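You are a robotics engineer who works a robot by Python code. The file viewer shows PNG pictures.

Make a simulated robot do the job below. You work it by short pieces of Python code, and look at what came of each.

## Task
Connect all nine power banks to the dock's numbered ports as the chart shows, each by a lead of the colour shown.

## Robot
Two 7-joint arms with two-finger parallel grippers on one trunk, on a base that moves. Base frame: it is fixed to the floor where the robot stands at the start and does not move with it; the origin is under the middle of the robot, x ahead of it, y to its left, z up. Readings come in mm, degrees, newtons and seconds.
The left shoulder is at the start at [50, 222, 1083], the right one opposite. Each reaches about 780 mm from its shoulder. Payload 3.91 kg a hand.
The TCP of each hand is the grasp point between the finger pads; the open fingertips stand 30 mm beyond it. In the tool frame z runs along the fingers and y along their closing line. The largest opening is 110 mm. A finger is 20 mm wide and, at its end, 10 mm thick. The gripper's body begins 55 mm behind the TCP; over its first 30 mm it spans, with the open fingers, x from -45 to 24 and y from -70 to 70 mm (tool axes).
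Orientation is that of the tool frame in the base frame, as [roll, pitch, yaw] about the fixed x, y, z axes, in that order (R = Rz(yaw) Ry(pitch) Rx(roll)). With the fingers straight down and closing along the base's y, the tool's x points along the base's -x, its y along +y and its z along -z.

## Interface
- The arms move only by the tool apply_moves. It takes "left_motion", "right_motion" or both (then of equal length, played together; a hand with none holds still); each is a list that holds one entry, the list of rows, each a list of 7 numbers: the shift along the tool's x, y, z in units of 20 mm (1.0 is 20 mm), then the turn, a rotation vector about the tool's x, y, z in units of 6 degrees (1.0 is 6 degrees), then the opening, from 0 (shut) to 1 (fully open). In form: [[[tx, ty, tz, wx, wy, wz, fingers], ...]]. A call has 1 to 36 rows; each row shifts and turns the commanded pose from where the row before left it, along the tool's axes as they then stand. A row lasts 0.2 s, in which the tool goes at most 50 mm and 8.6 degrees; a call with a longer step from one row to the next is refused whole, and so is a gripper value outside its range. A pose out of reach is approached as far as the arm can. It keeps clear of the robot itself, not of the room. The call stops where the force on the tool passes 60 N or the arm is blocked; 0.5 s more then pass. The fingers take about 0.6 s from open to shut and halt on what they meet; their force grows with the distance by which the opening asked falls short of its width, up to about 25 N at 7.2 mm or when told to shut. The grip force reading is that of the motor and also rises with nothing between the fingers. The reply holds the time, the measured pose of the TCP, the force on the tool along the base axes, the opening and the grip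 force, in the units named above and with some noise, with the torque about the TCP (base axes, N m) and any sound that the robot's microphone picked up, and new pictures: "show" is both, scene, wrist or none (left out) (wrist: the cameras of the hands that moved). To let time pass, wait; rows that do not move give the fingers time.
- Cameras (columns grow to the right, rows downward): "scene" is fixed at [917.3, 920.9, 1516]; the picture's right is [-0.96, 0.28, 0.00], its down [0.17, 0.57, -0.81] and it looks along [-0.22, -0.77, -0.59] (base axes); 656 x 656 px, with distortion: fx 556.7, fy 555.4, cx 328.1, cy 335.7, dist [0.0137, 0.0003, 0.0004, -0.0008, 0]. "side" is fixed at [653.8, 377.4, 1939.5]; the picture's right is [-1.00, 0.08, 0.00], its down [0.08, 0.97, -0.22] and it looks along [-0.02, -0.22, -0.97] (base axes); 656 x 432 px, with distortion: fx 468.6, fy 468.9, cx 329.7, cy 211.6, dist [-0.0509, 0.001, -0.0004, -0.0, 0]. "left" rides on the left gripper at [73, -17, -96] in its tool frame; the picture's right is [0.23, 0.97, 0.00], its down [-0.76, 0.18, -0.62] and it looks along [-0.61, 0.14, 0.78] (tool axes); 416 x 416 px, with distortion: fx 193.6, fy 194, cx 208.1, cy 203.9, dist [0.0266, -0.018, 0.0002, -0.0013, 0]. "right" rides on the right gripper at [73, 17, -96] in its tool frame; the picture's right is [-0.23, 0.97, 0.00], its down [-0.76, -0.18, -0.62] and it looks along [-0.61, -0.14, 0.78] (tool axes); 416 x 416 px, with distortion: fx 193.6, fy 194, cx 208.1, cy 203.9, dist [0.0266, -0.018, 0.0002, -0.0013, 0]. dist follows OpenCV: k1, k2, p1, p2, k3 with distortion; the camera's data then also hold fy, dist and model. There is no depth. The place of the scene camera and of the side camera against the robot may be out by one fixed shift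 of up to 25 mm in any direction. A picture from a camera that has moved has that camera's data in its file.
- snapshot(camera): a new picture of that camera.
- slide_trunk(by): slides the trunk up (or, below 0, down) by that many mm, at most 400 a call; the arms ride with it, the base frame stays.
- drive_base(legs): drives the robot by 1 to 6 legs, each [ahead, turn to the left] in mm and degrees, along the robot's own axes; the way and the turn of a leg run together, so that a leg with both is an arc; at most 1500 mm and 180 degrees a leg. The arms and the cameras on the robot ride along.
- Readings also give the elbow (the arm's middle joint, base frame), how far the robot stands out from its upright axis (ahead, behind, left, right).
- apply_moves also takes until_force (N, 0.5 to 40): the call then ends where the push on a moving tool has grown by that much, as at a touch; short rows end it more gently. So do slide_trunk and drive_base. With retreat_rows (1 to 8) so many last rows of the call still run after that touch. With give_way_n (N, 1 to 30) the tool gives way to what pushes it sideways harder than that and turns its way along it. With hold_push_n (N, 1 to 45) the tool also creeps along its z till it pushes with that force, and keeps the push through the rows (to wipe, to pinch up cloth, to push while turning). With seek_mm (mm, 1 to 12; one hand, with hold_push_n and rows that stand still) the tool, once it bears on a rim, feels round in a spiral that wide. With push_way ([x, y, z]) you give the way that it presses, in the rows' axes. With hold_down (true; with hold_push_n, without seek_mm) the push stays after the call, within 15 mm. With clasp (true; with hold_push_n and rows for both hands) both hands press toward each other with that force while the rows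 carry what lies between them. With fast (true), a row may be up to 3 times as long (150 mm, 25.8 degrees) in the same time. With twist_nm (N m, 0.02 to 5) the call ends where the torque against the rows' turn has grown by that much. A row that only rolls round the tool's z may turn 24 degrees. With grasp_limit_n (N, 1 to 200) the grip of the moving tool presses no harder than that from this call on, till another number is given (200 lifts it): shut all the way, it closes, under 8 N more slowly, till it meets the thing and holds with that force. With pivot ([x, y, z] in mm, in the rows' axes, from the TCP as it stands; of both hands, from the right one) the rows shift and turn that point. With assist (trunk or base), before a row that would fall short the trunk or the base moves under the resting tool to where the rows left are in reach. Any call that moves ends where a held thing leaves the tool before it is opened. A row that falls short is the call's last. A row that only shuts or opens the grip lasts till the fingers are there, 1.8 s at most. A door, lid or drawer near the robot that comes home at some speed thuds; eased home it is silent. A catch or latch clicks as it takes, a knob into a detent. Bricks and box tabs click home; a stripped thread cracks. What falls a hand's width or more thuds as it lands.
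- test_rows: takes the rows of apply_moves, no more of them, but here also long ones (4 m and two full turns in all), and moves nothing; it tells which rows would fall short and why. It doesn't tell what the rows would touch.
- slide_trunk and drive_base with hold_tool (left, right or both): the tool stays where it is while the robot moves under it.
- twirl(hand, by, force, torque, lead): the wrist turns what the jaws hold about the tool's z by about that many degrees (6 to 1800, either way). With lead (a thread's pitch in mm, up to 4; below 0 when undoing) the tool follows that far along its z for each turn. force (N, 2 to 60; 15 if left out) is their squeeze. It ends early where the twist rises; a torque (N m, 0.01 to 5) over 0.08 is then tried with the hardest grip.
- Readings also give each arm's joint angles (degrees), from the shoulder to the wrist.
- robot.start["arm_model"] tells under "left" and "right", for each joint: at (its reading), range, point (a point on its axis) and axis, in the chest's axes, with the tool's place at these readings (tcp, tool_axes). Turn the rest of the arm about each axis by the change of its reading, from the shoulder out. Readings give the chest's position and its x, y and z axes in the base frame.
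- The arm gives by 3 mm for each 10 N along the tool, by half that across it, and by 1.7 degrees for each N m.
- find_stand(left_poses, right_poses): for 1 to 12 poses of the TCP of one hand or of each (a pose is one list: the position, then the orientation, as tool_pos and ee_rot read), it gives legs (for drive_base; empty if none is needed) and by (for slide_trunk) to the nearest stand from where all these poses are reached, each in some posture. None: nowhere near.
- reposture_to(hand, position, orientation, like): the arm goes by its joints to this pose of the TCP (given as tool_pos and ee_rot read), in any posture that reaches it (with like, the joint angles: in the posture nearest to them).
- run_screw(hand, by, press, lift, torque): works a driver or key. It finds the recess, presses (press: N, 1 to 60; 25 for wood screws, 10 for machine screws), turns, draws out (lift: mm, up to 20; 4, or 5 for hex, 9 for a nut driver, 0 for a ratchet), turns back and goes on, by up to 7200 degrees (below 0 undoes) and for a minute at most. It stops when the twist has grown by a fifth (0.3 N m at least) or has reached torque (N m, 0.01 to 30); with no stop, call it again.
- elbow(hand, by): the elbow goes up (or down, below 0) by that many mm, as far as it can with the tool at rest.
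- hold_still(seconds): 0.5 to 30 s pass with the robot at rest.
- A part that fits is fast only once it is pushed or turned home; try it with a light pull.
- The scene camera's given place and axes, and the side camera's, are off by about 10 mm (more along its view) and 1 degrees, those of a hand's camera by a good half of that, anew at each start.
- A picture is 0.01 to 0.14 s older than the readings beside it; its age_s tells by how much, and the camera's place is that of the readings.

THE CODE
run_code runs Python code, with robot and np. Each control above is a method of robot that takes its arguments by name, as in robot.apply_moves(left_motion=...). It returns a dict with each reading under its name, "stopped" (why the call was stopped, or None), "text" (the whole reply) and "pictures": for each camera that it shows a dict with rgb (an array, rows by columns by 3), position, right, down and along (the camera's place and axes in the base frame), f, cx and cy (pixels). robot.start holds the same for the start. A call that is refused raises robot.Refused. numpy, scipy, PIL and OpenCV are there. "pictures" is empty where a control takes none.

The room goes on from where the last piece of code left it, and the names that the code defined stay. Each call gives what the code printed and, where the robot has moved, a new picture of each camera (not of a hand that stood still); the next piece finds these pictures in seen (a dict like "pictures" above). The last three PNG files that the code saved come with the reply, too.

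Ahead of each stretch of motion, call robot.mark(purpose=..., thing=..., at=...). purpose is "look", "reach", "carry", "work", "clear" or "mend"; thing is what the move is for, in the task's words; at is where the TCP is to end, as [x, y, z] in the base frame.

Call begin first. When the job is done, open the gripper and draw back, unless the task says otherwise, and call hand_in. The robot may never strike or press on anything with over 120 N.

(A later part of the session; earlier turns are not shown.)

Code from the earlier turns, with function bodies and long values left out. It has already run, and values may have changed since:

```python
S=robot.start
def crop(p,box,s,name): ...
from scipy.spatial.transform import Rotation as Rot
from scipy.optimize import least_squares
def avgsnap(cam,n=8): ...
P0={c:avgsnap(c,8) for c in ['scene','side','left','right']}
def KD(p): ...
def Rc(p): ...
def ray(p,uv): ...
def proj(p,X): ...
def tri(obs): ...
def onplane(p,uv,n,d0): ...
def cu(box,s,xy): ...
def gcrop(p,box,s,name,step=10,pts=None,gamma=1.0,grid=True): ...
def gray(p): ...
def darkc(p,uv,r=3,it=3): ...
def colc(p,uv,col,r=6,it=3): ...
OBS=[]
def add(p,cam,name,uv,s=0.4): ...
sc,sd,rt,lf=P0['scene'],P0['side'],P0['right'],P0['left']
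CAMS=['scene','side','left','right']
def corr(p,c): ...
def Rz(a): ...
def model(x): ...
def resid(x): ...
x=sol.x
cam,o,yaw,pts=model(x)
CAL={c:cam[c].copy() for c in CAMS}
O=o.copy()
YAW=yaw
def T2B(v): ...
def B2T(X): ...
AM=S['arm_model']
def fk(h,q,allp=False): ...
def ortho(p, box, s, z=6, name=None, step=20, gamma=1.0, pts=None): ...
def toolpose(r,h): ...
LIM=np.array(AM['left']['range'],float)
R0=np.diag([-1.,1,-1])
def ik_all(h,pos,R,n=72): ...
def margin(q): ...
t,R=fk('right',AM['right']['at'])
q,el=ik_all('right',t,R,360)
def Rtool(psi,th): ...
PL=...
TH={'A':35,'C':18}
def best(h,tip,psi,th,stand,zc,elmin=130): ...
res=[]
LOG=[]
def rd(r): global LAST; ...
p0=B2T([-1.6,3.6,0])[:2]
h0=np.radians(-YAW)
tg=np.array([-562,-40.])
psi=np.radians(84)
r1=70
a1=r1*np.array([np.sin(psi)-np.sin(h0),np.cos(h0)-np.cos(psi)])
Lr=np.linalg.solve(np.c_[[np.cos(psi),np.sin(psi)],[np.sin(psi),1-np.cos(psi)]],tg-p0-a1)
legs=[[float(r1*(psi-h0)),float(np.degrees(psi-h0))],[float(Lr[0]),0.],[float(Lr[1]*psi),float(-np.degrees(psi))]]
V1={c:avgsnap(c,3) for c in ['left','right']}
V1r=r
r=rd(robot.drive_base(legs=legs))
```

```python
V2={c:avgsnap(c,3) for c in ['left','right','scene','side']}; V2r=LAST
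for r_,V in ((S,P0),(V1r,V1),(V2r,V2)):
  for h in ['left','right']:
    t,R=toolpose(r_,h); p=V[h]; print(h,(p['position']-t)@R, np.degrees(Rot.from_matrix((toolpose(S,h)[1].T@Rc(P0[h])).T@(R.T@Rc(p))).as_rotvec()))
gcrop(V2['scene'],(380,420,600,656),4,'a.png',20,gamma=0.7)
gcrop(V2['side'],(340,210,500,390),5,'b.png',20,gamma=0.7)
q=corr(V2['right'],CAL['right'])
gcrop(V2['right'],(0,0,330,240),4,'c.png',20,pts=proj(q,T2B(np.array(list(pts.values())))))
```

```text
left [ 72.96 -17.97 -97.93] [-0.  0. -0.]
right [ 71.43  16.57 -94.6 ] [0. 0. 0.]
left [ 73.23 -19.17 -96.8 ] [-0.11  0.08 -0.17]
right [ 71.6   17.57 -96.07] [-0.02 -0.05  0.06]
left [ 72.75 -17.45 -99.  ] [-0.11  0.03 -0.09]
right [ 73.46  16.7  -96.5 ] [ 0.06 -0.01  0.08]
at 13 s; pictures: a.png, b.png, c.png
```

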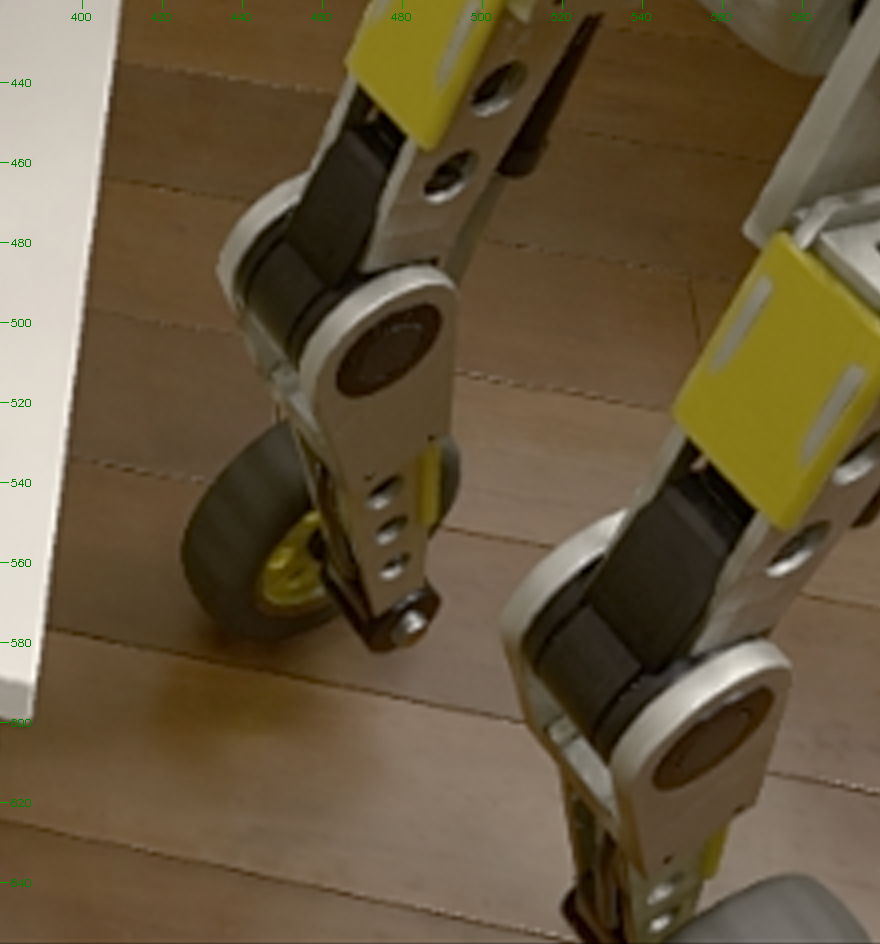

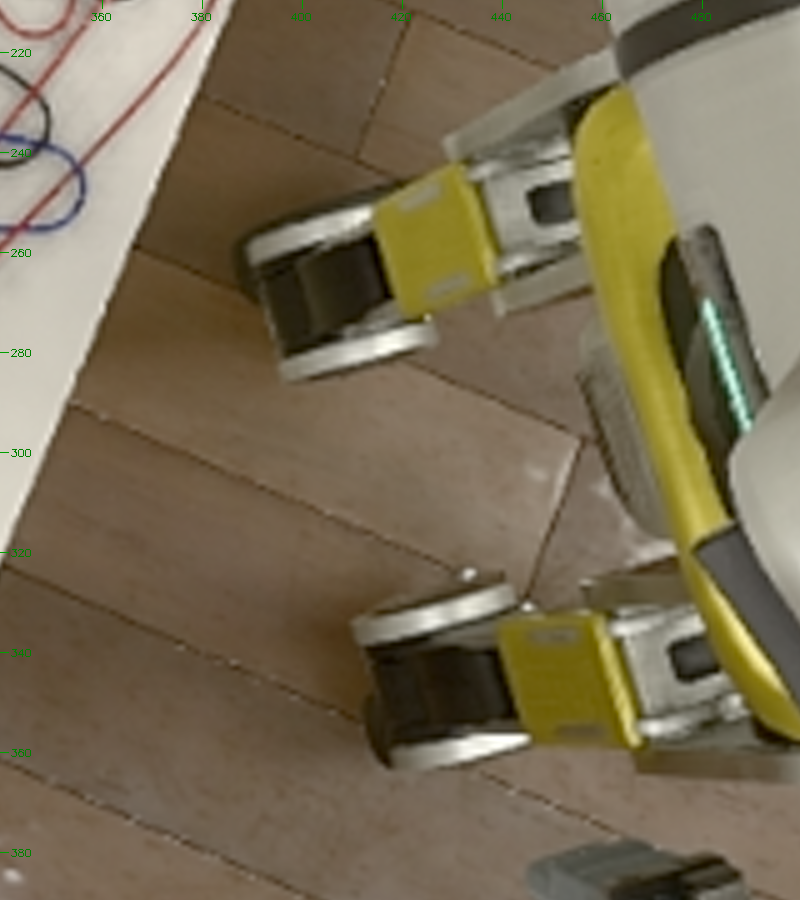

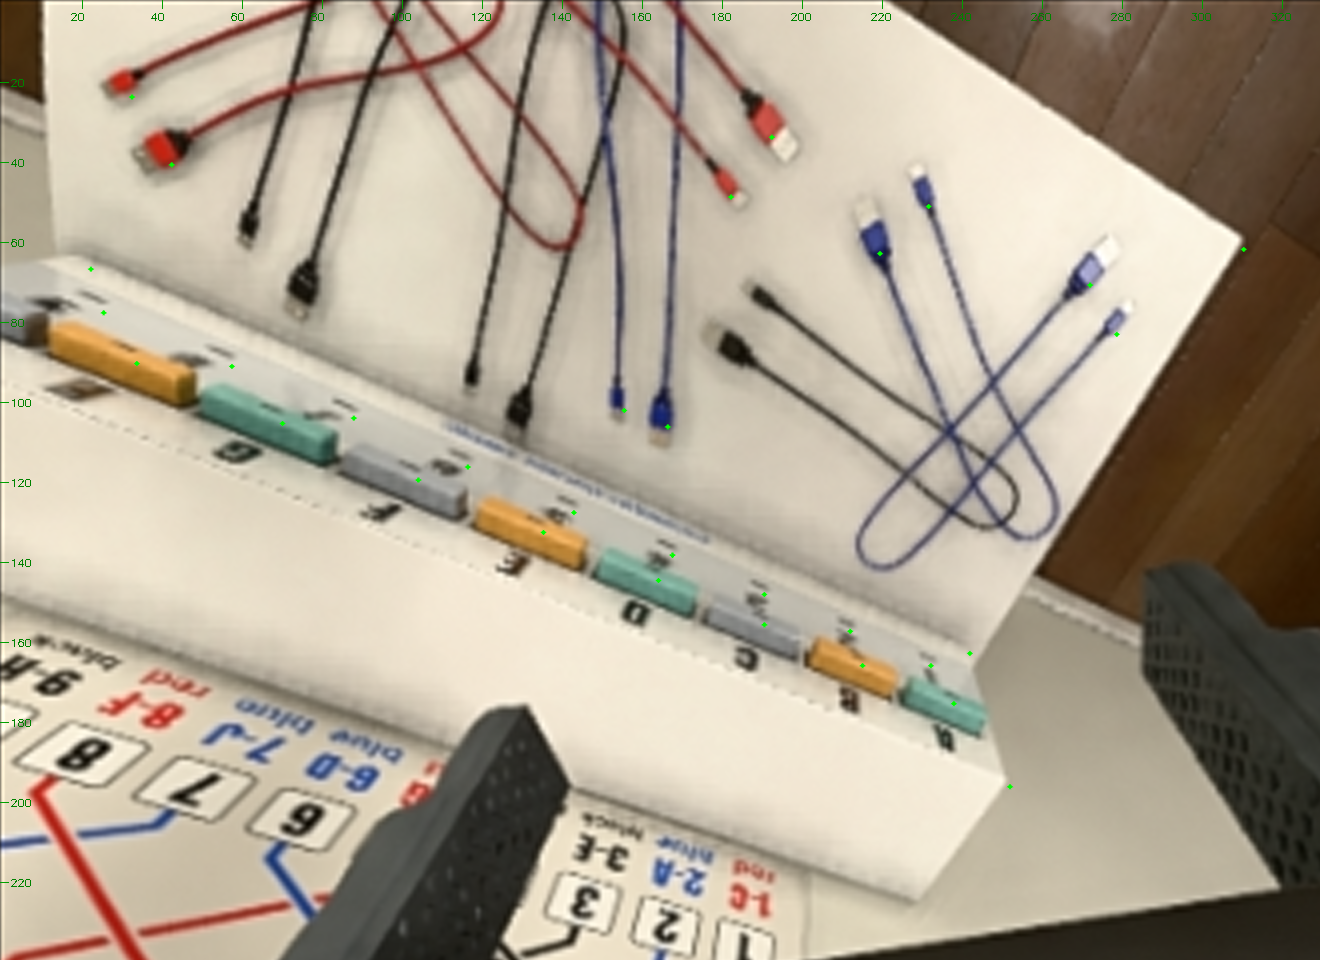

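```python
def overlay(p,camn,box,s,name,keys=None):
    q=corr(p,CAL[camn]); ks=keys or list(pts.keys())
    return gcrop(p,box,s,name,20,pts=proj(q,T2B(np.array([pts[k] for k in ks],float))))
r2=V2['right']; l2=V2['left']; r1_=V1['right']; l1_=V1['left']
for n,uv in {'R1C':(122,82),'R1A':(163,150),'R3C':(727,183),'R3A':(768,122),'B1A':(661,413),'B1C':(617,398),'B2A':(874,237),'B2C':(922,189)}.items():
    add(r2,'right',n,colc(r2,cu((0,0),4,uv),n[0],6 if n[2]=='A' else 4),.5)
add(r2,'right','tFL',cu((0,0),4,(1243,238)),.5); add(r2,'right','dTL',cu((0,0),4,(1006,779)),.6)
for k,uv in zip([9,6,5,4,3],[(92,297),(458,454),(566,500),(666,543),(759,583)]): add(r2,'right','p%d'%k,darkc(r2,cu((0,0),4,uv),3),.4)
for k,uv in zip([7,6],[(272,406),(408,466)]): add(r2,'right','b%d'%k,darkc(r2,cu((0,0),4,uv),2.5),.5)
overlay(l2,'left',(0,0,210,230),5,'a.png'); overlay(r1_,'right',(190,20,416,250),4,'b.png'); overlay(l1_,'left',(80,100,290,270),5,'c.png')
```

```text
at 13 s; pictures: a.png, b.png, c.png
```

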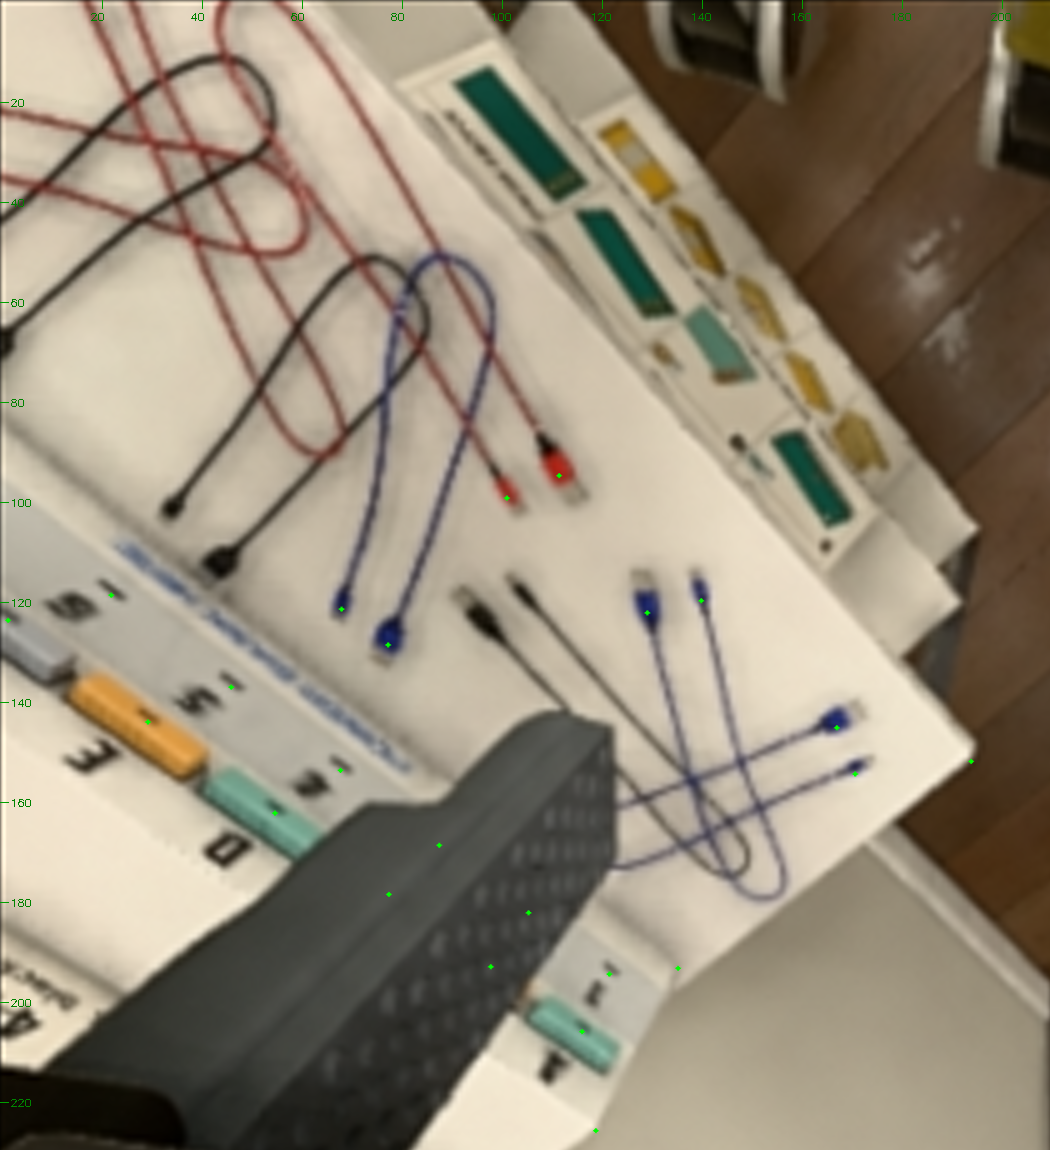

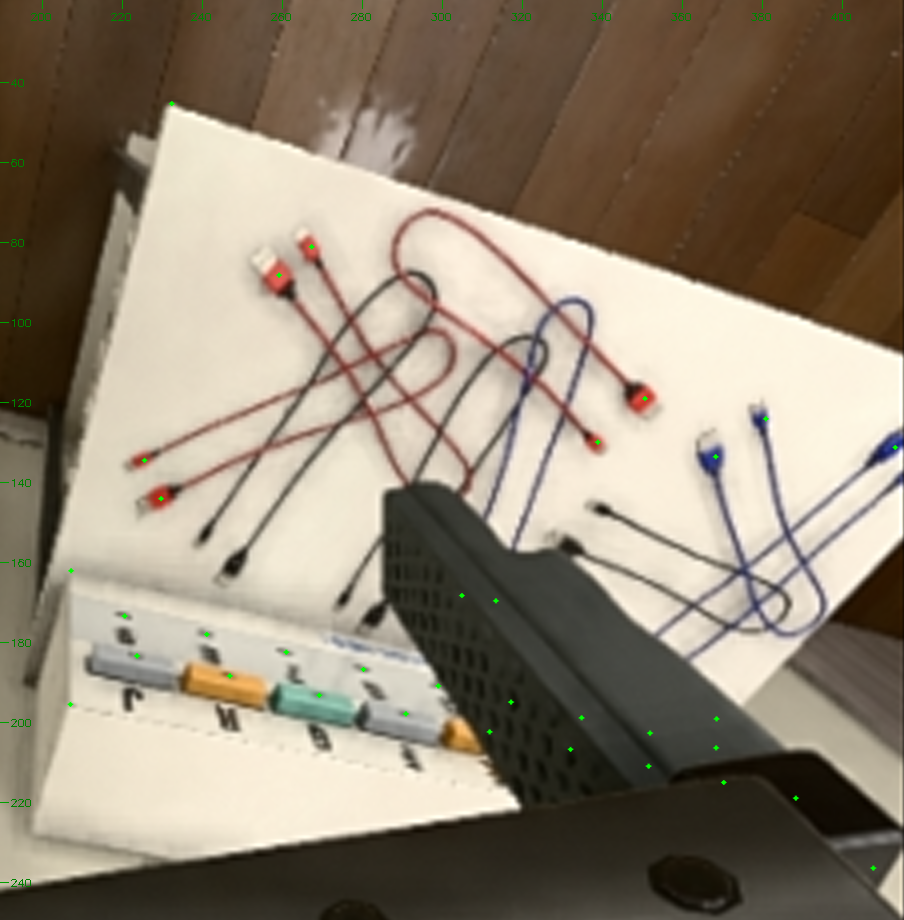

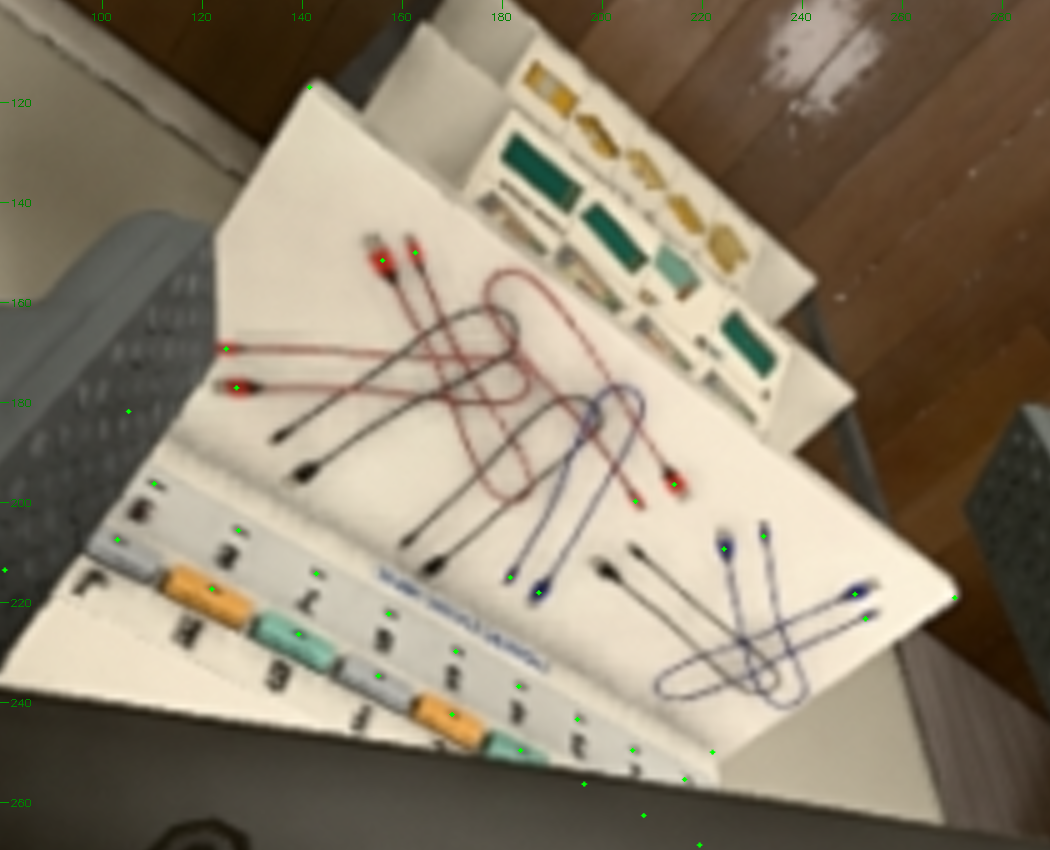

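```python
def auto(p,camn,keys,off=(0,0),rp=3,rb=2.5):
    q=corr(p,CAL[camn])
    for k in keys:
        uv=proj(q,T2B(pts[k]))+off
        if k[0]=='p': add(p,camn,k,darkc(p,uv,rp),.3)
        elif k[0]=='b': add(p,camn,k,darkc(p,uv,rb),.35)
        else: add(p,camn,k,colc(p,uv,k[0],5 if k[2]=='A' else 3),.5)
auto(l2,'left','p6 p5 p4 p1 b5 b4 b1 R3A R3C B1A B1C B2A B3A'.split(),(0,-1))
auto(r1_,'right','p9 p8 p7 p6 b9 b8 b7 b6 R1A R1C R2A R2C R3A R3C B2A'.split(),(0,0),2.5,2)
auto(l1_,'left','p9 p8 p7 p6 p5 p4 p3 b8 b7 b5 R1A R2A R2C R3A B1A B2A B3A'.split(),(0,0),2.5,2)
add(r1_,'right','tFR',(232.2,45.6),.5)
def BA(x_init,verbose=True):
    global CAL,O,YAW,pts,XS,DIM,PN
    pics=[];idx={}
    for ob in OBS:
        if id(ob[0]) not in idx: idx[id(ob[0])]=len(pics); pics.append([ob[0],ob[1],[],[],[]])
        e=pics[idx[id(ob[0])]]; e[2].append(ob[2]);e[3].append(ob[3]);e[4].append(ob[4])
    nb=len(x_init); hp=[i for i,e in enumerate(pics) if e[1] in('left','right')]
    def res(x):
        cam,o,yaw,pt=model(x); R=Rz(yaw); r=[]
        for i,e in enumerate(pics):
            c=cam[e[1]].copy()
            if i in hp: j=nb+6*hp.index(i); c=c+x[j:j+6]
            r.append(((proj(corr(e[0],c),o+np.array([pt[n] for n in e[2]],float)@R.T)-np.array(e[3]))/np.array(e[4])[:,None]).ravel())
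        for c in CAMS: r.append(np.r_[cam[c][:3]/(15 if c in('scene','side') else 3),cam[c][3:]/(1 if c in('scene','side') else .5)])
        r.append((x[nb:].reshape(-1,6)/[1,1,1,.08,.08,.08]).ravel())
        return np.concatenate(r)
    s=least_squares(res,np.r_[x_init,np.zeros(6*len(hp))],loss='soft_l1')
    XS=s.x[:nb]; cam,O,YAW,pts=model(XS); CAL={c:cam[c].copy() for c in CAMS}; DIM=XS[28:37]; PN=s.x[nb:].reshape(-1,6)
    if verbose:
        print(CAL,'\n',O,YAW,DIM); r=res(s.x); k=0
        for e in pics:
            n=len(e[2]); rr=r[k:k+2*n].reshape(-1,2)*np.array(e[4])[:,None]; k+=2*n
            print(e[1],n,'rms',np.sqrt((rr**2).mean()).round(2),[(a,b.round(1).tolist()) for a,b,sg in zip(e[2],rr,e[4]) if np.abs(b).max()>2.5*sg])
        print(PN); sdv=np.sqrt(np.diag(np.linalg.inv(s.jac.T@s.jac))); print(sdv[12:37])
BA(x)
print(B2T([283.7,348.6,0]))
```

```text
{'scene': array([22.35, 16.71, 14.98,  0.15, -0.04, -0.57]), 'side': array([ 7.44,  8.96, -4.97,  0.5 ,  0.53, -0.42]), 'left': array([ 0.33, -0.68,  4.51,  0.43,  0.46, -0.17]), 'right': array([-1.86,  2.31, -3.25,  0.03, -0.04, -0.05])} 
 [832.14 117.85 802.13] -27.50961011948752 [  71.84   59.65  144.97   16.24  333.11  198.38 -320.09 -348.36  348.51]
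scene 36 rms 0.4 [('dBR', [0.2, 2.7])]
right 15 rms 0.33 []
left 13 rms 0.62 [('tFR', [-2.3, 2.1])]
side 19 rms 0.27 []
right 17 rms 0.44 [('p6', [0.6, -1.2]), ('p3', [0.6, -1.8])]
left 13 rms 0.09 []
right 16 rms 0.15 []
left 17 rms 0.1 []
[[-0.47  0.18 -0.43  0.   -0.04  0.03]
 [ 0.26  0.29  0.24 -0.01  0.04 -0.04]
 [ 0.33  0.12  0.97 -0.02  0.02 -0.03]
 [-0.23 -0.22 -0.21  0.02 -0.03  0.  ]
 [-0.06 -0.1  -0.66  0.01  0.02 -0.  ]
 [ 0.01 -0.14  0.27  0.   -0.01  0.04]]
[2.52 2.69 4.14 0.21 0.21 0.17 2.93 3.27 4.19 0.22 0.15 0.14 4.39 3.33 4.29 0.16 0.21 0.79 0.91 0.38 1.11 1.14 1.07 1.41 1.24]
[-593.01  -48.66 -802.13]
at 13 s; pictures: none, as the robot has not moved
```

```python
r=rd(robot.drive_base(legs=[[0,-22],[35,-15.7]])); print(r['text'])
print(B2T(list(r['robot x, y, heading'][:2])+[0]))
```

```text
time: 16.6
left_tool_pos: [545.9, 440.6, 1398.7]
left_ee_rot: [-180.0, 0.1, 168.0]
left_force: [-0.9, 0.8, 0.6]
left_wrist_torque: [0.02, 0.03, -0.02]
left_grip_width: 110.1
left_grip_force: 0.0
left_joint angles: [156.1, 36.8, -94.3, 96.7, -29.4, 115.3, -107.4]
left_elbow: [513.7, 691.7, 1449.4]
right_tool_pos: [700.6, 137.5, 1326.5]
right_ee_rot: [179.9, 0.0, 167.8]
right_force: [0.4, -0.2, 0.8]
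right_wrist_torque: [-0.03, 0.0, 0.0]
right_grip_width: 110.0
right_grip_force: 0.0
right_joint angles: [124.9, 21.6, -87.2, 68.0, -63.7, 115.4, -126.6]
right_elbow: [493.8, -14.1, 1385.4]
trunk travel left (down, up): [-464.0, 19.0]
robot x, y, heading: [283.5, 347.9, -12.0]
stands out: [497.0, 293.0, 447.0, 377.0]
chest position: [283.0, 345.8, 1220.8]
chest axes: [[0.9782, -0.2076, 0.0], [0.2076, 0.9782, 0.0], [0.0, 0.0, 1.0]]
stops so far: 2
stopped in leg 2: the robot was blocked (the scanner: something stands in the base's way); the commanded pose is now the measured one
[-592.87  -49.38 -802.13]
at 17 s; pictures: scene, right, left, side
```

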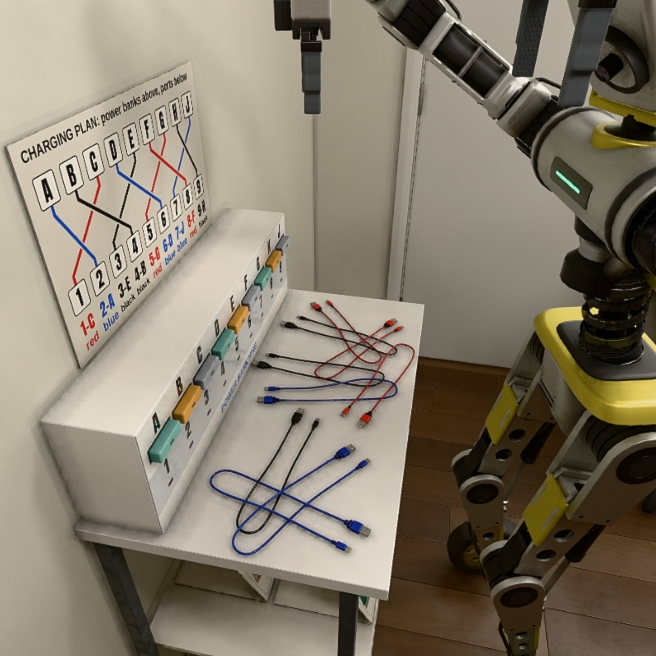

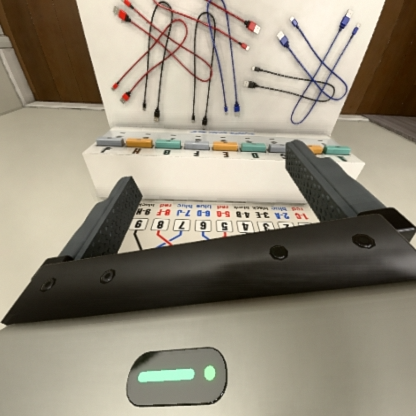

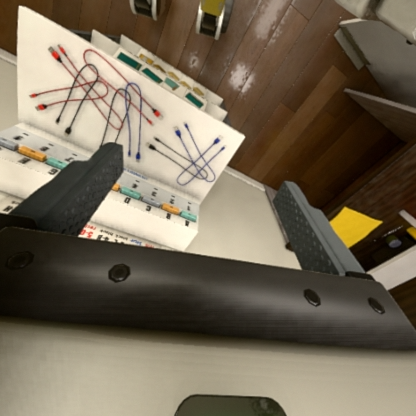

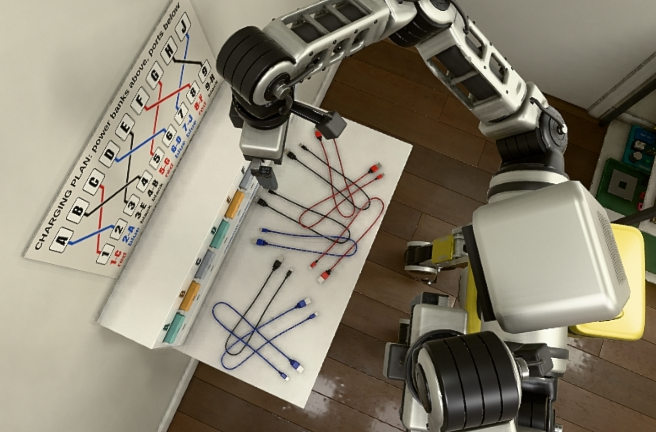

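```python
V3={c:avgsnap(c,3) for c in ['left','right']}; V3r=LAST
for hd in (15.5,10,5,0,-5):
  for zc in (1221,1170):
    st=(-593,-49,hd); print('---',hd,zc)
    for h in ['left','right']:
        print(h,' '.join('%s:%d'%(n,m) for n,m in [(n,best(h,(v[0],v[1],5),v[2],TH[n[2]],st,zc)[0]) for n,v in PL.items()] if m>=0))
        print('   port',[int(best(h,(-12,(5-k)*71.8,62),0,35,st,zc)[0]) for k in range(1,10)],'bank',[int(best(h,(-28,(5-k)*71.8,146),0,18,st,zc)[0]) for k in range(1,10)])
overlay(V3['right'],'right',(80,0,390,200),4,'a.png'); overlay(V3['left'],'left',(0,0,260,260),4,'b.png')
```

```text
--- 15.5 1221
left B3C:6 B3A:4 B2A:42 B2C:46 K3A:37 K3C:41 R3A:13 R3C:22 B1A:25 B1C:13
   port [53, 47, 39, 29, 17, -1, -1, -1, -1] bank [49, 44, 36, 26, 14, -1, -1, -1, -1]
right K3C:9 R3A:31 R3C:41 B1A:41 B1C:44 K2A:45 K2C:49 K1A:43 K1C:45 R1A:33 R1C:39 R2A:14 R2C:22
   port [-1, -1, 14, 31, 44, 46, 43, 39, 39] bank [-1, -1, 15, 32, 42, 42, 41, 41, 41]
--- 15.5 1170
left B3C:8 B3A:8 B2A:40 B2C:44 K3A:41 K3C:43 R3A:10 R3C:23 B1A:27 B1C:16 K2A:11
   port [56, 50, 41, 31, 19, -1, -1, -1, -1] bank [47, 44, 36, 26, 14, -1, -1, -1, -1]
right K3C:4 R3A:23 R3C:35 B1A:43 B1C:45 K2A:42 K2C:46 K1A:36 K1C:39 R1A:30 R1C:33 R2A:15 R2C:17
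   port [-1, -1, 17, 33, 41, 42, 37, 34, 34] bank [-1, -1, 16, 32, 39, 39, 40, 39, 39]
--- 10 1221
left B3C:9 B3A:8 B2A:44 B2C:47 K3A:47 K3C:49 R3A:11 R3C:22 B1A:32 B1C:22 K2A:16
   port [62, 56, 47, 37, 26, 12, -1, -1, -1] bank [49, 48, 45, 35, 23, 9, -1, -1, -1]
right R3A:35 R3C:45 B1A:34 B1C:36 K2A:43 K2C:48 K1A:47 K1C:49 R1A:35 R1C:42 R2A:11 R2C:20
   port [-1, -1, -1, 23, 37, 47, 48, 44, 44] bank [-1, -1, -1, 23, 37, 41, 43, 45, 46]
--- 10 1170
left B3C:10 B3A:11 B2A:42 B2C:41 K3A:50 K3C:49 R3A:8 R3C:20 B1A:34 B1C:24 K2A:19
   port [62, 58, 50, 39, 28, 14, -1, -1, -1] bank [46, 45, 44, 35, 24, 10, -1, -1, -1]
right R3A:28 R3C:40 B1A:36 B1C:39 K2A:43 K2C:46 K1A:41 K1C:44 R1A:31 R1C:38 R2A:12 R2C:21
   port [-1, -1, -1, 25, 39, 44, 43, 39, 39] bank [-1, -1, -1, 23, 37, 41, 40, 40, 42]
--- 5 1221
left B3C:11 B3A:11 B2A:45 B2C:42 K3A:55 K3C:52 R3A:8 R3C:19 B1A:38 B1C:29 K2A:24 K2C:9
   port [63, 59, 55, 45, 33, 20, -1, -1, -1] bank [49, 48, 46, 43, 31, 18, -1, -1, -1]
right R3A:39 R3C:39 B1A:28 B1C:29 K2A:36 K2C:40 K1A:48 K1C:50 R1A:35 R1C:41 R2A:8 R2C:19
   port [-1, -1, -1, 14, 30, 43, 50, 49, 48] bank [-1, -1, -1, 14, 29, 42, 44, 44, 45]
--- 5 1170
left B3C:12 B3A:14 B2A:42 B2C:36 K3A:55 K3C:51 R3A:5 R3C:17 B1A:40 B1C:32 K2A:27 K2C:13 R2A:11
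   port [58, 54, 53, 47, 35, 22, -1, -1, -1] bank [44, 44, 44, 43, 32, 19, -1, -1, -1]
right R3A:31 R3C:40 B1A:30 B1C:31 K2A:38 K2C:43 K1A:45 K1C:46 R1A:32 R1C:39 R2A:9 R2C:18
   port [-1, -1, -1, 17, 31, 44, 48, 44, 43] bank [-1, -1, -1, 14, 30, 40, 41, 43, 43]
--- 0 1221
left B3C:13 B3A:13 B2A:47 B2C:38 K3A:58 K3C:53 R3A:5 R3C:17 B1A:44 B1C:37 K2A:31 K2C:18 R2A:15 R2C:12
   port [58, 54, 54, 52, 40, 27, 12, -1, -1] bank [48, 46, 45, 45, 39, 26, 11, -1, -1]
right R3A:42 R3C:33 B1A:21 B1C:21 K2A:29 K2C:32 K1A:48 K1C:50 R1A:35 R1C:43 R2A:5 R2C:16
   port [-1, -1, -1, -1, 22, 36, 48, 54, 53] bank [-1, -1, -1, -1, 21, 35, 44, 45, 47]
--- 0 1170
left B3C:14 B3A:16 B2A:46 B2C:32 K3A:57 K3C:47 R3A:2 R3C:14 B1A:41 B1C:39 K2A:34 K2C:21 K1A:9 R2A:18 R2C:13
   port [52, 49, 48, 49, 42, 29, 15, -1, -1] bank [46, 45, 43, 42, 39, 27, 12, -1, -1]
right R3A:35 R3C:34 B1A:23 B1C:24 K2A:31 K2C:35 K1A:45 K1C:46 R1A:33 R1C:38 R2A:6 R2C:16
   port [-1, -1, -1, 9, 24, 37, 49, 49, 48] bank [-1, -1, -1, -1, 22, 35, 43, 42, 43]
--- -5 1221
left B3C:14 B3A:15 B2A:49 B2C:34 K3A:60 K3C:48 R3A:4 R3C:15 B1A:43 B1C:44 K2A:38 K2C:27 K1A:14 R1A:9 R2A:22 R2C:18
   port [53, 49, 48, 51, 47, 35, 20, -1, -1] bank [49, 47, 45, 44, 42, 34, 20, -1, -1]
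right R3A:37 R3C:27 B1A:14 B1C:13 K2A:22 K2C:24 K1A:45 K1C:49 R1A:37 R1C:42 R2A:1 R2C:12
   port [-1, -1, -1, -1, 15, 28, 41, 51, 59] bank [-1, -1, -1, -1, 13, 27, 39, 45, 46]
--- -5 1170
left B3C:15 B3A:17 B2A:46 B2C:28 K3A:55 K3C:42 R3A:0 R3C:12 B1A:40 B1C:43 K2A:41 K2C:30 K1A:17 R1A:13 R2A:24 R2C:19
   port [48, 44, 43, 46, 45, 36, 22, -1, -1] bank [44, 42, 41, 42, 41, 34, 20, -1, -1]
right R3A:38 R3C:28 B1A:17 B1C:16 K2A:24 K2C:27 K1A:46 K1C:47 R1A:33 R1C:40 R2A:3 R2C:12
   port [-1, -1, -1, -1, 17, 30, 42, 53, 54] bank [-1, -1, -1, -1, 13, 27, 39, 43, 45]
at 17 s; pictures: a.png, b.png
```

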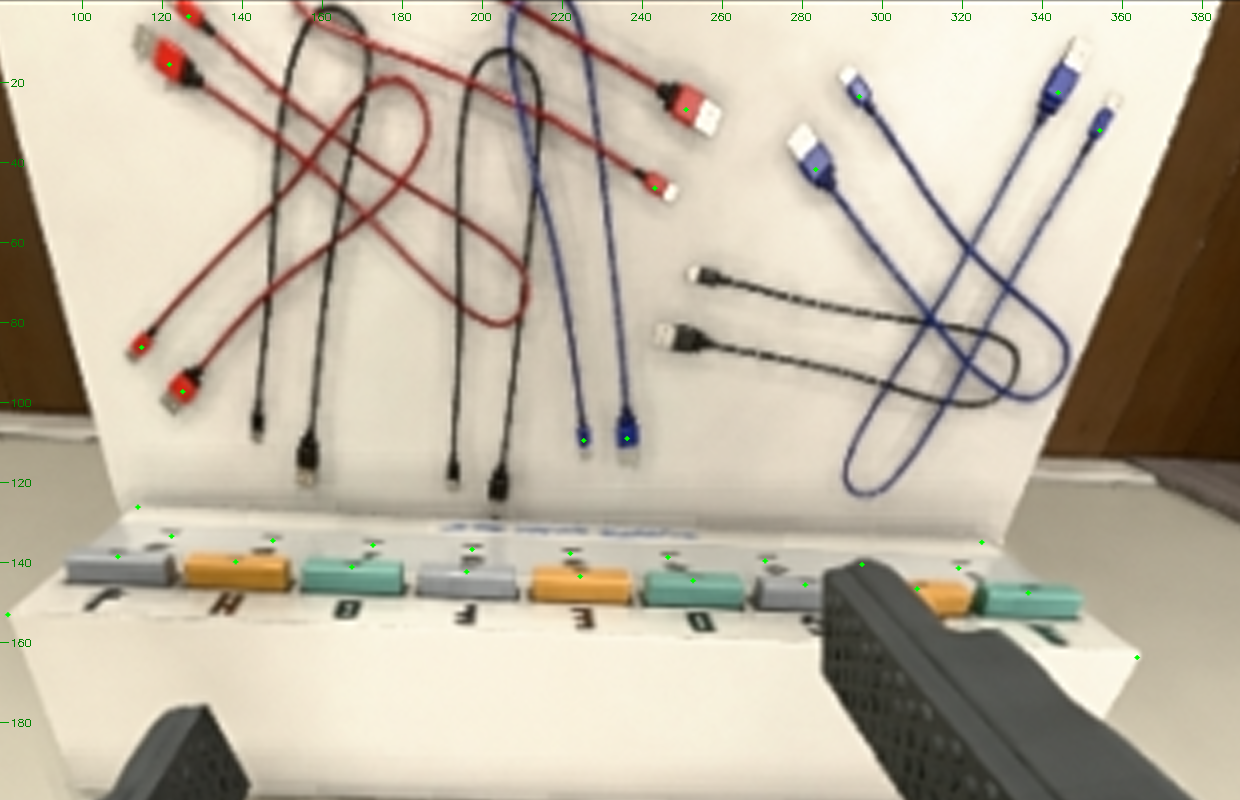

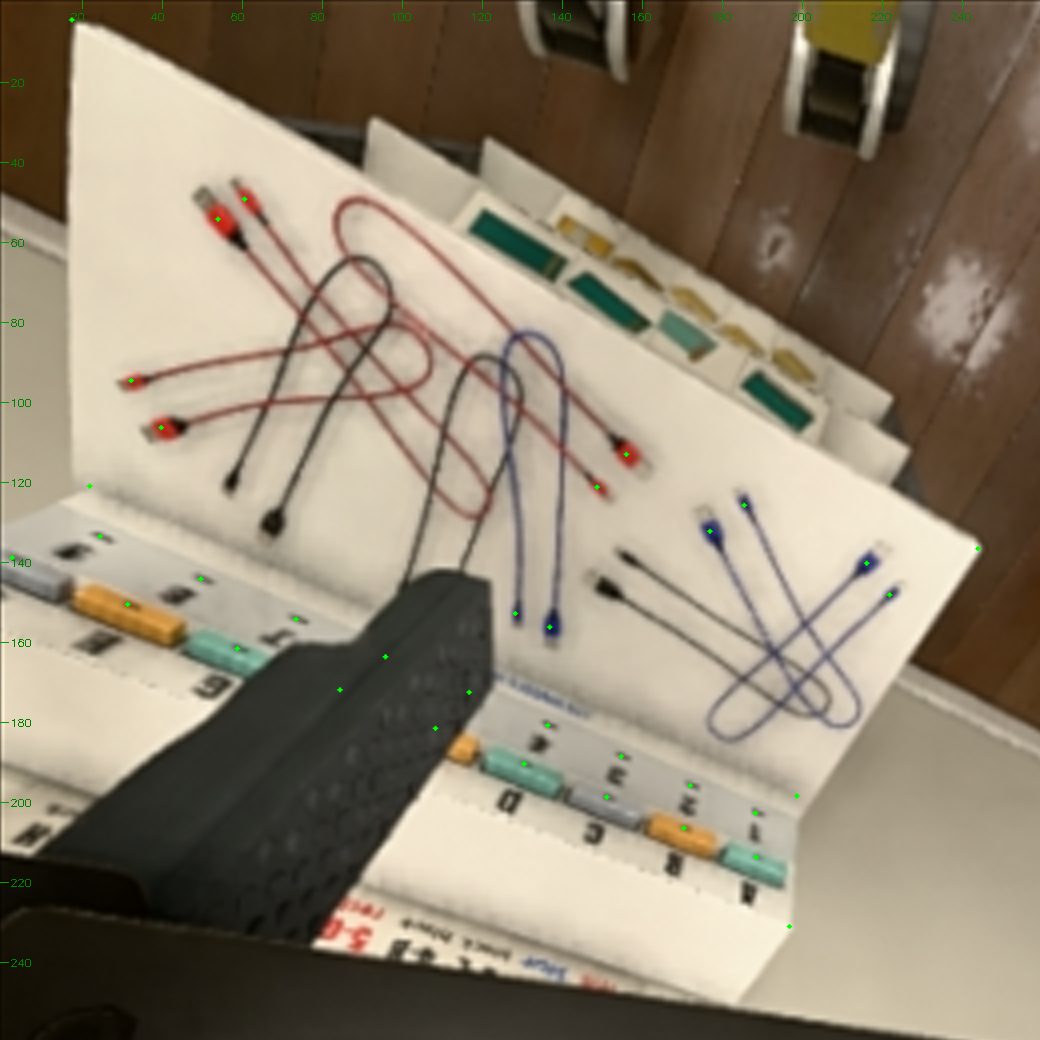

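```python
auto(V3['right'],'right','R1A R1C R2A R3A R3C B1A B1C B2C B3C'.split(),(0,0))
auto(V3['left'],'left','p9 p8 p7 p4 p3 p2 p1 b8 b7 b4 b3 b2 b1 R1A R2A R2C R3A B1A B2A B3A'.split(),(0,0),2.5,2)
add(V3['right'],'right','dTL',cu((80,0),4,(1141,654)),.5); add(V3['right'],'right','dTR',cu((80,0),4,(8,613)),.5)
OBS[:]=[ob for ob in OBS if not (ob[2]=='dBR' or (ob[0] is lf and ob[2] in('tFR','tFL')) or (ob[0] is r2 and ob[2] in('p6','p3','p5','p4')))]
BA(XS)
def chest(r=None):
    r=r or LAST; return np.array(r['chest position'],float),np.array(r['chest axes'],float).T
def ik_world(h,pos,R,r=None,n=120):
    c,Rch=chest(r); q,el=ik_all(h,Rch.T@(pos-c),Rch.T@R,n); return q,el@Rch.T+c
def fk_world(h,q,r=None):
    c,Rch=chest(r); t,R,P,A=fk(h,q,True); return Rch@t+c,Rch@R,P@Rch.T+c
def tip2tcp(tipT,psi,th):
    R=Rz(YAW)@Rtool(psi,th); return T2B(tipT)-30*R[:,2],R
pos,R=tip2tcp((-230,-10,220),8,30)
q,el=ik_world('right',pos,R); q0=np.array(LAST['right_joint angles'])
ok=q[:,5]<0
for a,e in zip(q[ok][::2],el[ok][::2]): print(a.round(0),B2T(e).round(0),margin(a).round(0))
```

```text
{'scene': array([23.  , 18.74, 14.13,  0.21, -0.17, -0.58]), 'side': array([ 7.5 , 10.91, -5.1 ,  0.56,  0.43, -0.51]), 'left': array([ 1.06, -0.28,  5.3 ,  0.38,  0.43, -0.27]), 'right': array([-1.16,  3.05, -2.22, -0.1 ,  0.01, -0.12])} 
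 [834.14 119.05 801.56] -27.376870139075294 [  71.9    60.14  145.45   16.26  333.3   199.06 -319.73 -348.69  348.71]
scene 35 rms 0.26 [('dBL', [0.7, 1.3])]
right 14 rms 0.21 []
left 11 rms 0.1 []
side 19 rms 0.29 []
right 13 rms 0.14 []
left 13 rms 0.09 []
right 16 rms 0.15 []
left 17 rms 0.1 []
right 11 rms 0.16 []
left 20 rms 0.09 []
[[-0.44  0.05 -0.2   0.01 -0.04  0.01]
 [ 0.4   0.3   0.27 -0.02  0.04 -0.03]
 [ 0.2   0.1   0.24 -0.01  0.01 -0.03]
 [-0.03 -0.23 -0.05  0.02  0.   -0.01]
 [-0.07 -0.34 -0.58  0.03  0.02 -0.02]
 [ 0.06 -0.07  0.35  0.    0.    0.03]
 [ 0.16  0.46  0.27 -0.03  0.    0.03]
 [-0.3  -0.02 -0.27  0.01 -0.04  0.  ]]
[2.37 2.52 3.45 0.17 0.17 0.13 2.23 3.   3.3  0.18 0.13 0.12 2.84 2.39 3.72 0.14 0.17 0.68 0.76 0.33 0.94 0.98 0.92 1.27 1.08]
[ 162.  -21. -143.  133.   90.  -18.  137.] [-420. -112.  674.] 2.0
[ 158.  -17. -141.  133.   88.  -24.  137.] [-397. -127.  674.] 6.0
[ 154.  -13. -140.  133.   86.  -29.  136.] [-374. -142.  672.] 7.0
[ 151.   -8. -138.  133.   85.  -35.  135.] [-352. -157.  667.] 9.0
[ 147.   -5. -136.  133.   83.  -40.  134.] [-330. -171.  660.] 11.0
[ 143.   -1. -133.  133.   82.  -46.  133.] [-309. -185.  649.] 11.0
[ 139.    3. -130.  133.   80.  -51.  132.] [-289. -198.  636.] 11.0
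[ 135.    6. -128.  133.   79.  -57.  131.] [-271. -211.  621.] 11.0
[ 131.    9. -124.  133.   77.  -62.  130.] [-254. -223.  603.] 11.0
[ 126.   12. -121.  133.   76.  -68.  128.] [-238. -233.  583.] 11.0
[ 121.   15. -117.  133.   74.  -73.  126.] [-225. -243.  562.] 11.0
[ 116.   17. -113.  133.   72.  -78.  125.] [-213. -251.  539.] 11.0
[ 111.   19. -109.  133.   70.  -84.  123.] [-204. -258.  514.] 11.0
[ 105.   21. -104.  133.   68.  -89.  121.] [-197. -264.  488.] 11.0
[  99.   22. -100.  133.   66.  -94.  119.] [-192. -268.  462.] 11.0
[ 94.  23. -95. 133.  63. -99. 116.] [-189. -271.  435.] 11.0
[  88.   23.  -90.  133.   60. -104.  114.] [-189. -272.  408.] 11.0
[  82.   23.  -85.  133.   57. -109.  111.] [-191. -272.  381.] 6.0
[  76.   22.  -80.  133.   54. -113.  107.] [-196. -270.  354.] 2.0
at 17 s; pictures: none, as the robot has not moved
```

```python
def sweep(h,q0,q1,n=11):
    for s in np.linspace(0,1,n):
        t,R,P=fk_world(h,q0+(q1-q0)*s); print('%.1f'%s,'tip',B2T(t+30*R[:,2]).round(0),'cam',B2T(t+R@[73,17,-96]).round(0),'wrist',B2T(P[5]).round(0),'elbow',B2T(P[3]).round(0))
pos,R=tip2tcp((-150,24,120),11,35)
q,el=ik_world('right',pos,R); ok=q[:,5]<0
for a,e in zip(q[ok][::3],el[ok][::3]): print(a.round(0),B2T(e).round(0),margin(a).round(0))
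qs=q[ok]; q1=qs[np.argmin(np.abs(qs[:,0]-90))]; print(q1); sweep('right',q0,q1)
print(B2T(LAST['left_tool_pos']))
```

```text
[  5. -20. -26. 114. -31. -93.  17.] [-475. -137.  145.] 3.0
[ 120.   -7. -145.  114.   57.  -47.  141.] [-245. -139.  552.] 2.0
[ 115.   -1. -141.  114.   56.  -53.  135.] [-226. -164.  533.] 6.0
[ 110.    5. -135.  114.   54.  -59.  130.] [-210. -188.  510.] 12.0
[ 105.   10. -130.  114.   52.  -66.  125.] [-198. -210.  483.] 17.0
[  99.   14. -123.  114.   49.  -71.  119.] [-191. -230.  453.] 24.0
[  92.   18. -116.  114.   46.  -77.  114.] [-188. -248.  421.] 30.0
[  85.   21. -109.  114.   42.  -82.  108.] [-190. -262.  387.] 30.0
[  77.   23. -101.  114.   38.  -87.  102.] [-196. -273.  352.] 28.0
[ 69.  24. -93. 114.  33. -92.  96.] [-207. -280.  318.] 23.0
[ 61.  23. -84. 114.  28. -96.  89.] [-222. -284.  284.] 19.0
[ 53.  22. -76. 114.  22. -99.  82.] [-241. -283.  253.] 16.0
[  45.   20.  -69.  114.   16. -102.   75.] [-263. -278.  223.] 13.0
[  38.   17.  -61.  114.   10. -103.   67.] [-288. -269.  197.] 12.0
[  32.   13.  -55.  114.    3. -104.   60.] [-315. -257.  175.] 11.0
[  26.    8.  -48.  114.   -3. -104.   52.] [-343. -242.  158.] 11.0
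[  20.    3.  -43.  114.  -10. -103.   44.] [-372. -223.  145.] 12.0
[  16.   -3.  -38.  114.  -16. -102.   36.] [-402. -202.  138.] 13.0
[ 11.  -9. -33. 114. -22. -99.  29.] [-430. -179.  136.] 14.0
[  7. -15. -29. 114. -28. -96.  22.] [-458. -154.  139.] 8.0
[  89.73   18.91 -113.9   114.32   44.49  -78.93  112.04]
0.0 tip [-128.  -47.  495.] cam [-203.  -50.  621.] wrist [-128.  -47.  715.] elbow [-238. -279.  583.]
0.1 tip [-150.   34.  460.] cam [-206.   19.  595.] wrist [-124.  -26.  670.] elbow [-229. -275.  567.]
0.2 tip [-181.  105.  444.] cam [-200.   77.  587.] wrist [-124.   -9.  623.] elbow [-220. -271.  552.]
0.3 tip [-205.  163.  443.] cam [-174.  117.  579.] wrist [-129.    6.  576.] elbow [-212. -268.  535.]
0.4 tip [-210.  206.  446.] cam [-133.  134.  548.] wrist [-138.   16.  529.] elbow [-205. -265.  518.]
0.5 tip [-192.  233.  437.] cam [-99. 131. 486.] wrist [-151.   22.  484.] elbow [-200. -262.  501.]
0.6 tip [-160.  242.  405.] cam [-94. 111. 401.] wrist [-169.   25.  440.] elbow [-195. -259.  483.]
0.7 tip [-127.  227.  344.] cam [-125.   83.  318.] wrist [-191.   24.  399.] elbow [-192. -257.  465.]
0.8 tip [-110.  185.  263.] cam [-179.   56.  253.] wrist [-216.   19.  361.] elbow [-189. -256.  447.]
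0.9 tip [-118.  115.  181.] cam [-237.   35.  211.] wrist [-244.   11.  328.] elbow [-188. -254.  428.]
1.0 tip [-150.   24.  120.] cam [-283.   16.  181.] wrist [-274.   -0.  300.] elbow [-188. -253.  410.]
[-403.82  153.    597.14]
at 17 s; pictures: none, as the robot has not moved
```

```python
def eul(R): return Rot.from_matrix(R).as_euler('xyz',degrees=True).tolist()
CMD={}
robot.mark(purpose='reach',thing='blue lead for 7-J, big plug',at=pos.tolist())
try:
    r=rd(robot.reposture_to(hand='right',position=pos.tolist(),orientation=eul(R),like=q1.tolist())); print(r['text']); CMD['right']=(pos.copy(),R.copy())
    print(pos,eul(R))
except robot.Refused as e: print('refused',e)
```

```text
time: 21.9
left_tool_pos: [545.9, 440.8, 1398.6]
left_ee_rot: [-180.0, 0.1, 168.0]
left_force: [0.6, -0.5, -0.1]
left_wrist_torque: [0.01, -0.03, 0.02]
left_grip_width: 110.1
left_grip_force: 0.0
left_joint angles: [156.3, 37.1, -94.7, 97.4, -29.4, 114.7, -107.5]
left_elbow: [514.4, 689.3, 1452.0]
right_tool_pos: [695.1, 214.9, 945.7]
right_ee_rot: [-180.0, 35.0, 163.5]
right_force: [-0.4, 0.3, 0.6]
right_wrist_torque: [0.01, -0.01, 0.05]
right_grip_width: 110.0
right_grip_force: 0.1
right_joint angles: [85.2, 20.5, -110.1, 114.3, 41.7, -81.8, 109.3]
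right_elbow: [545.9, -27.0, 1194.7]
trunk travel left (down, up): [-464.0, 19.0]
robot x, y, heading: [283.5, 347.9, -12.0]
stands out: [459.0, 293.0, 449.0, 371.0]
chest position: [284.8, 346.7, 1224.5]
chest axes: [[0.9782, -0.2076, 0.0001], [0.2076, 0.9782, -0.0001], [0.0, 0.0001, 1.0]]
stops so far: 2
[695.47 214.19 946.13] [-179.99999999999997, 34.999999999999986, 163.6231298609247]
at 22 s; pictures: scene, right, side
```

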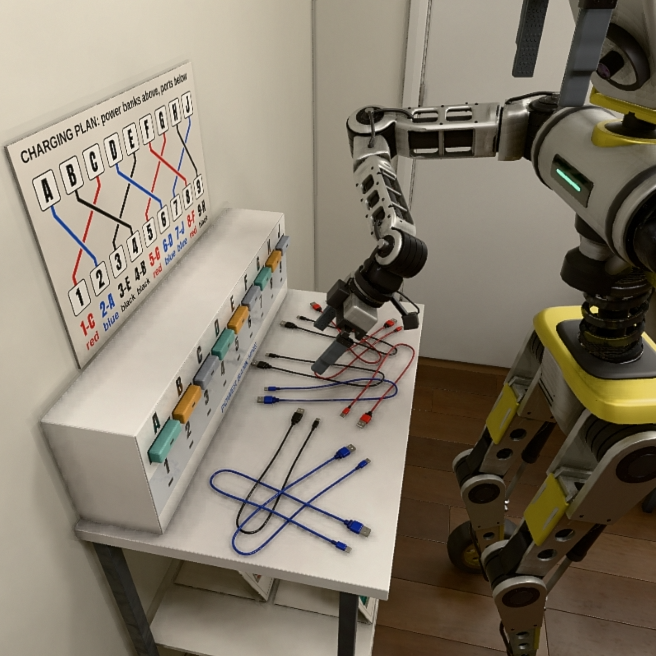

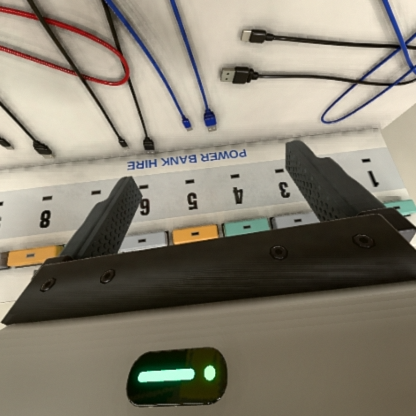

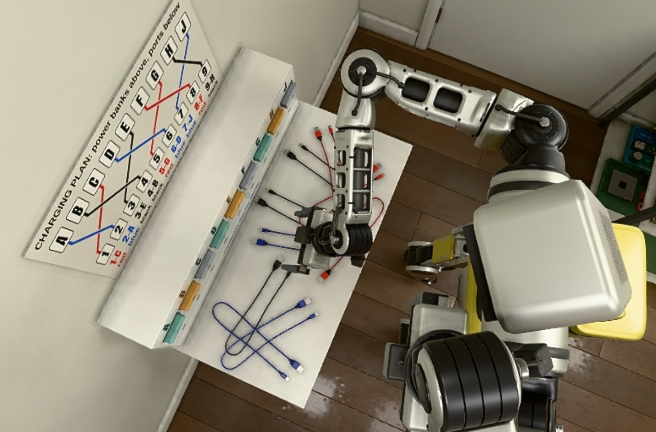

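```python
V4=avgsnap('right',6); V4s=avgsnap('scene',4); V4r=LAST
overlay(V4,'right',(0,100,416,270),3,'a.png')
gcrop(V4,(130,100,260,245),8,'b.png')
gcrop(V4,(205,20,285,95),10,'c.png')
```

```text
at 22 s; pictures: a.png, b.png, c.png
```

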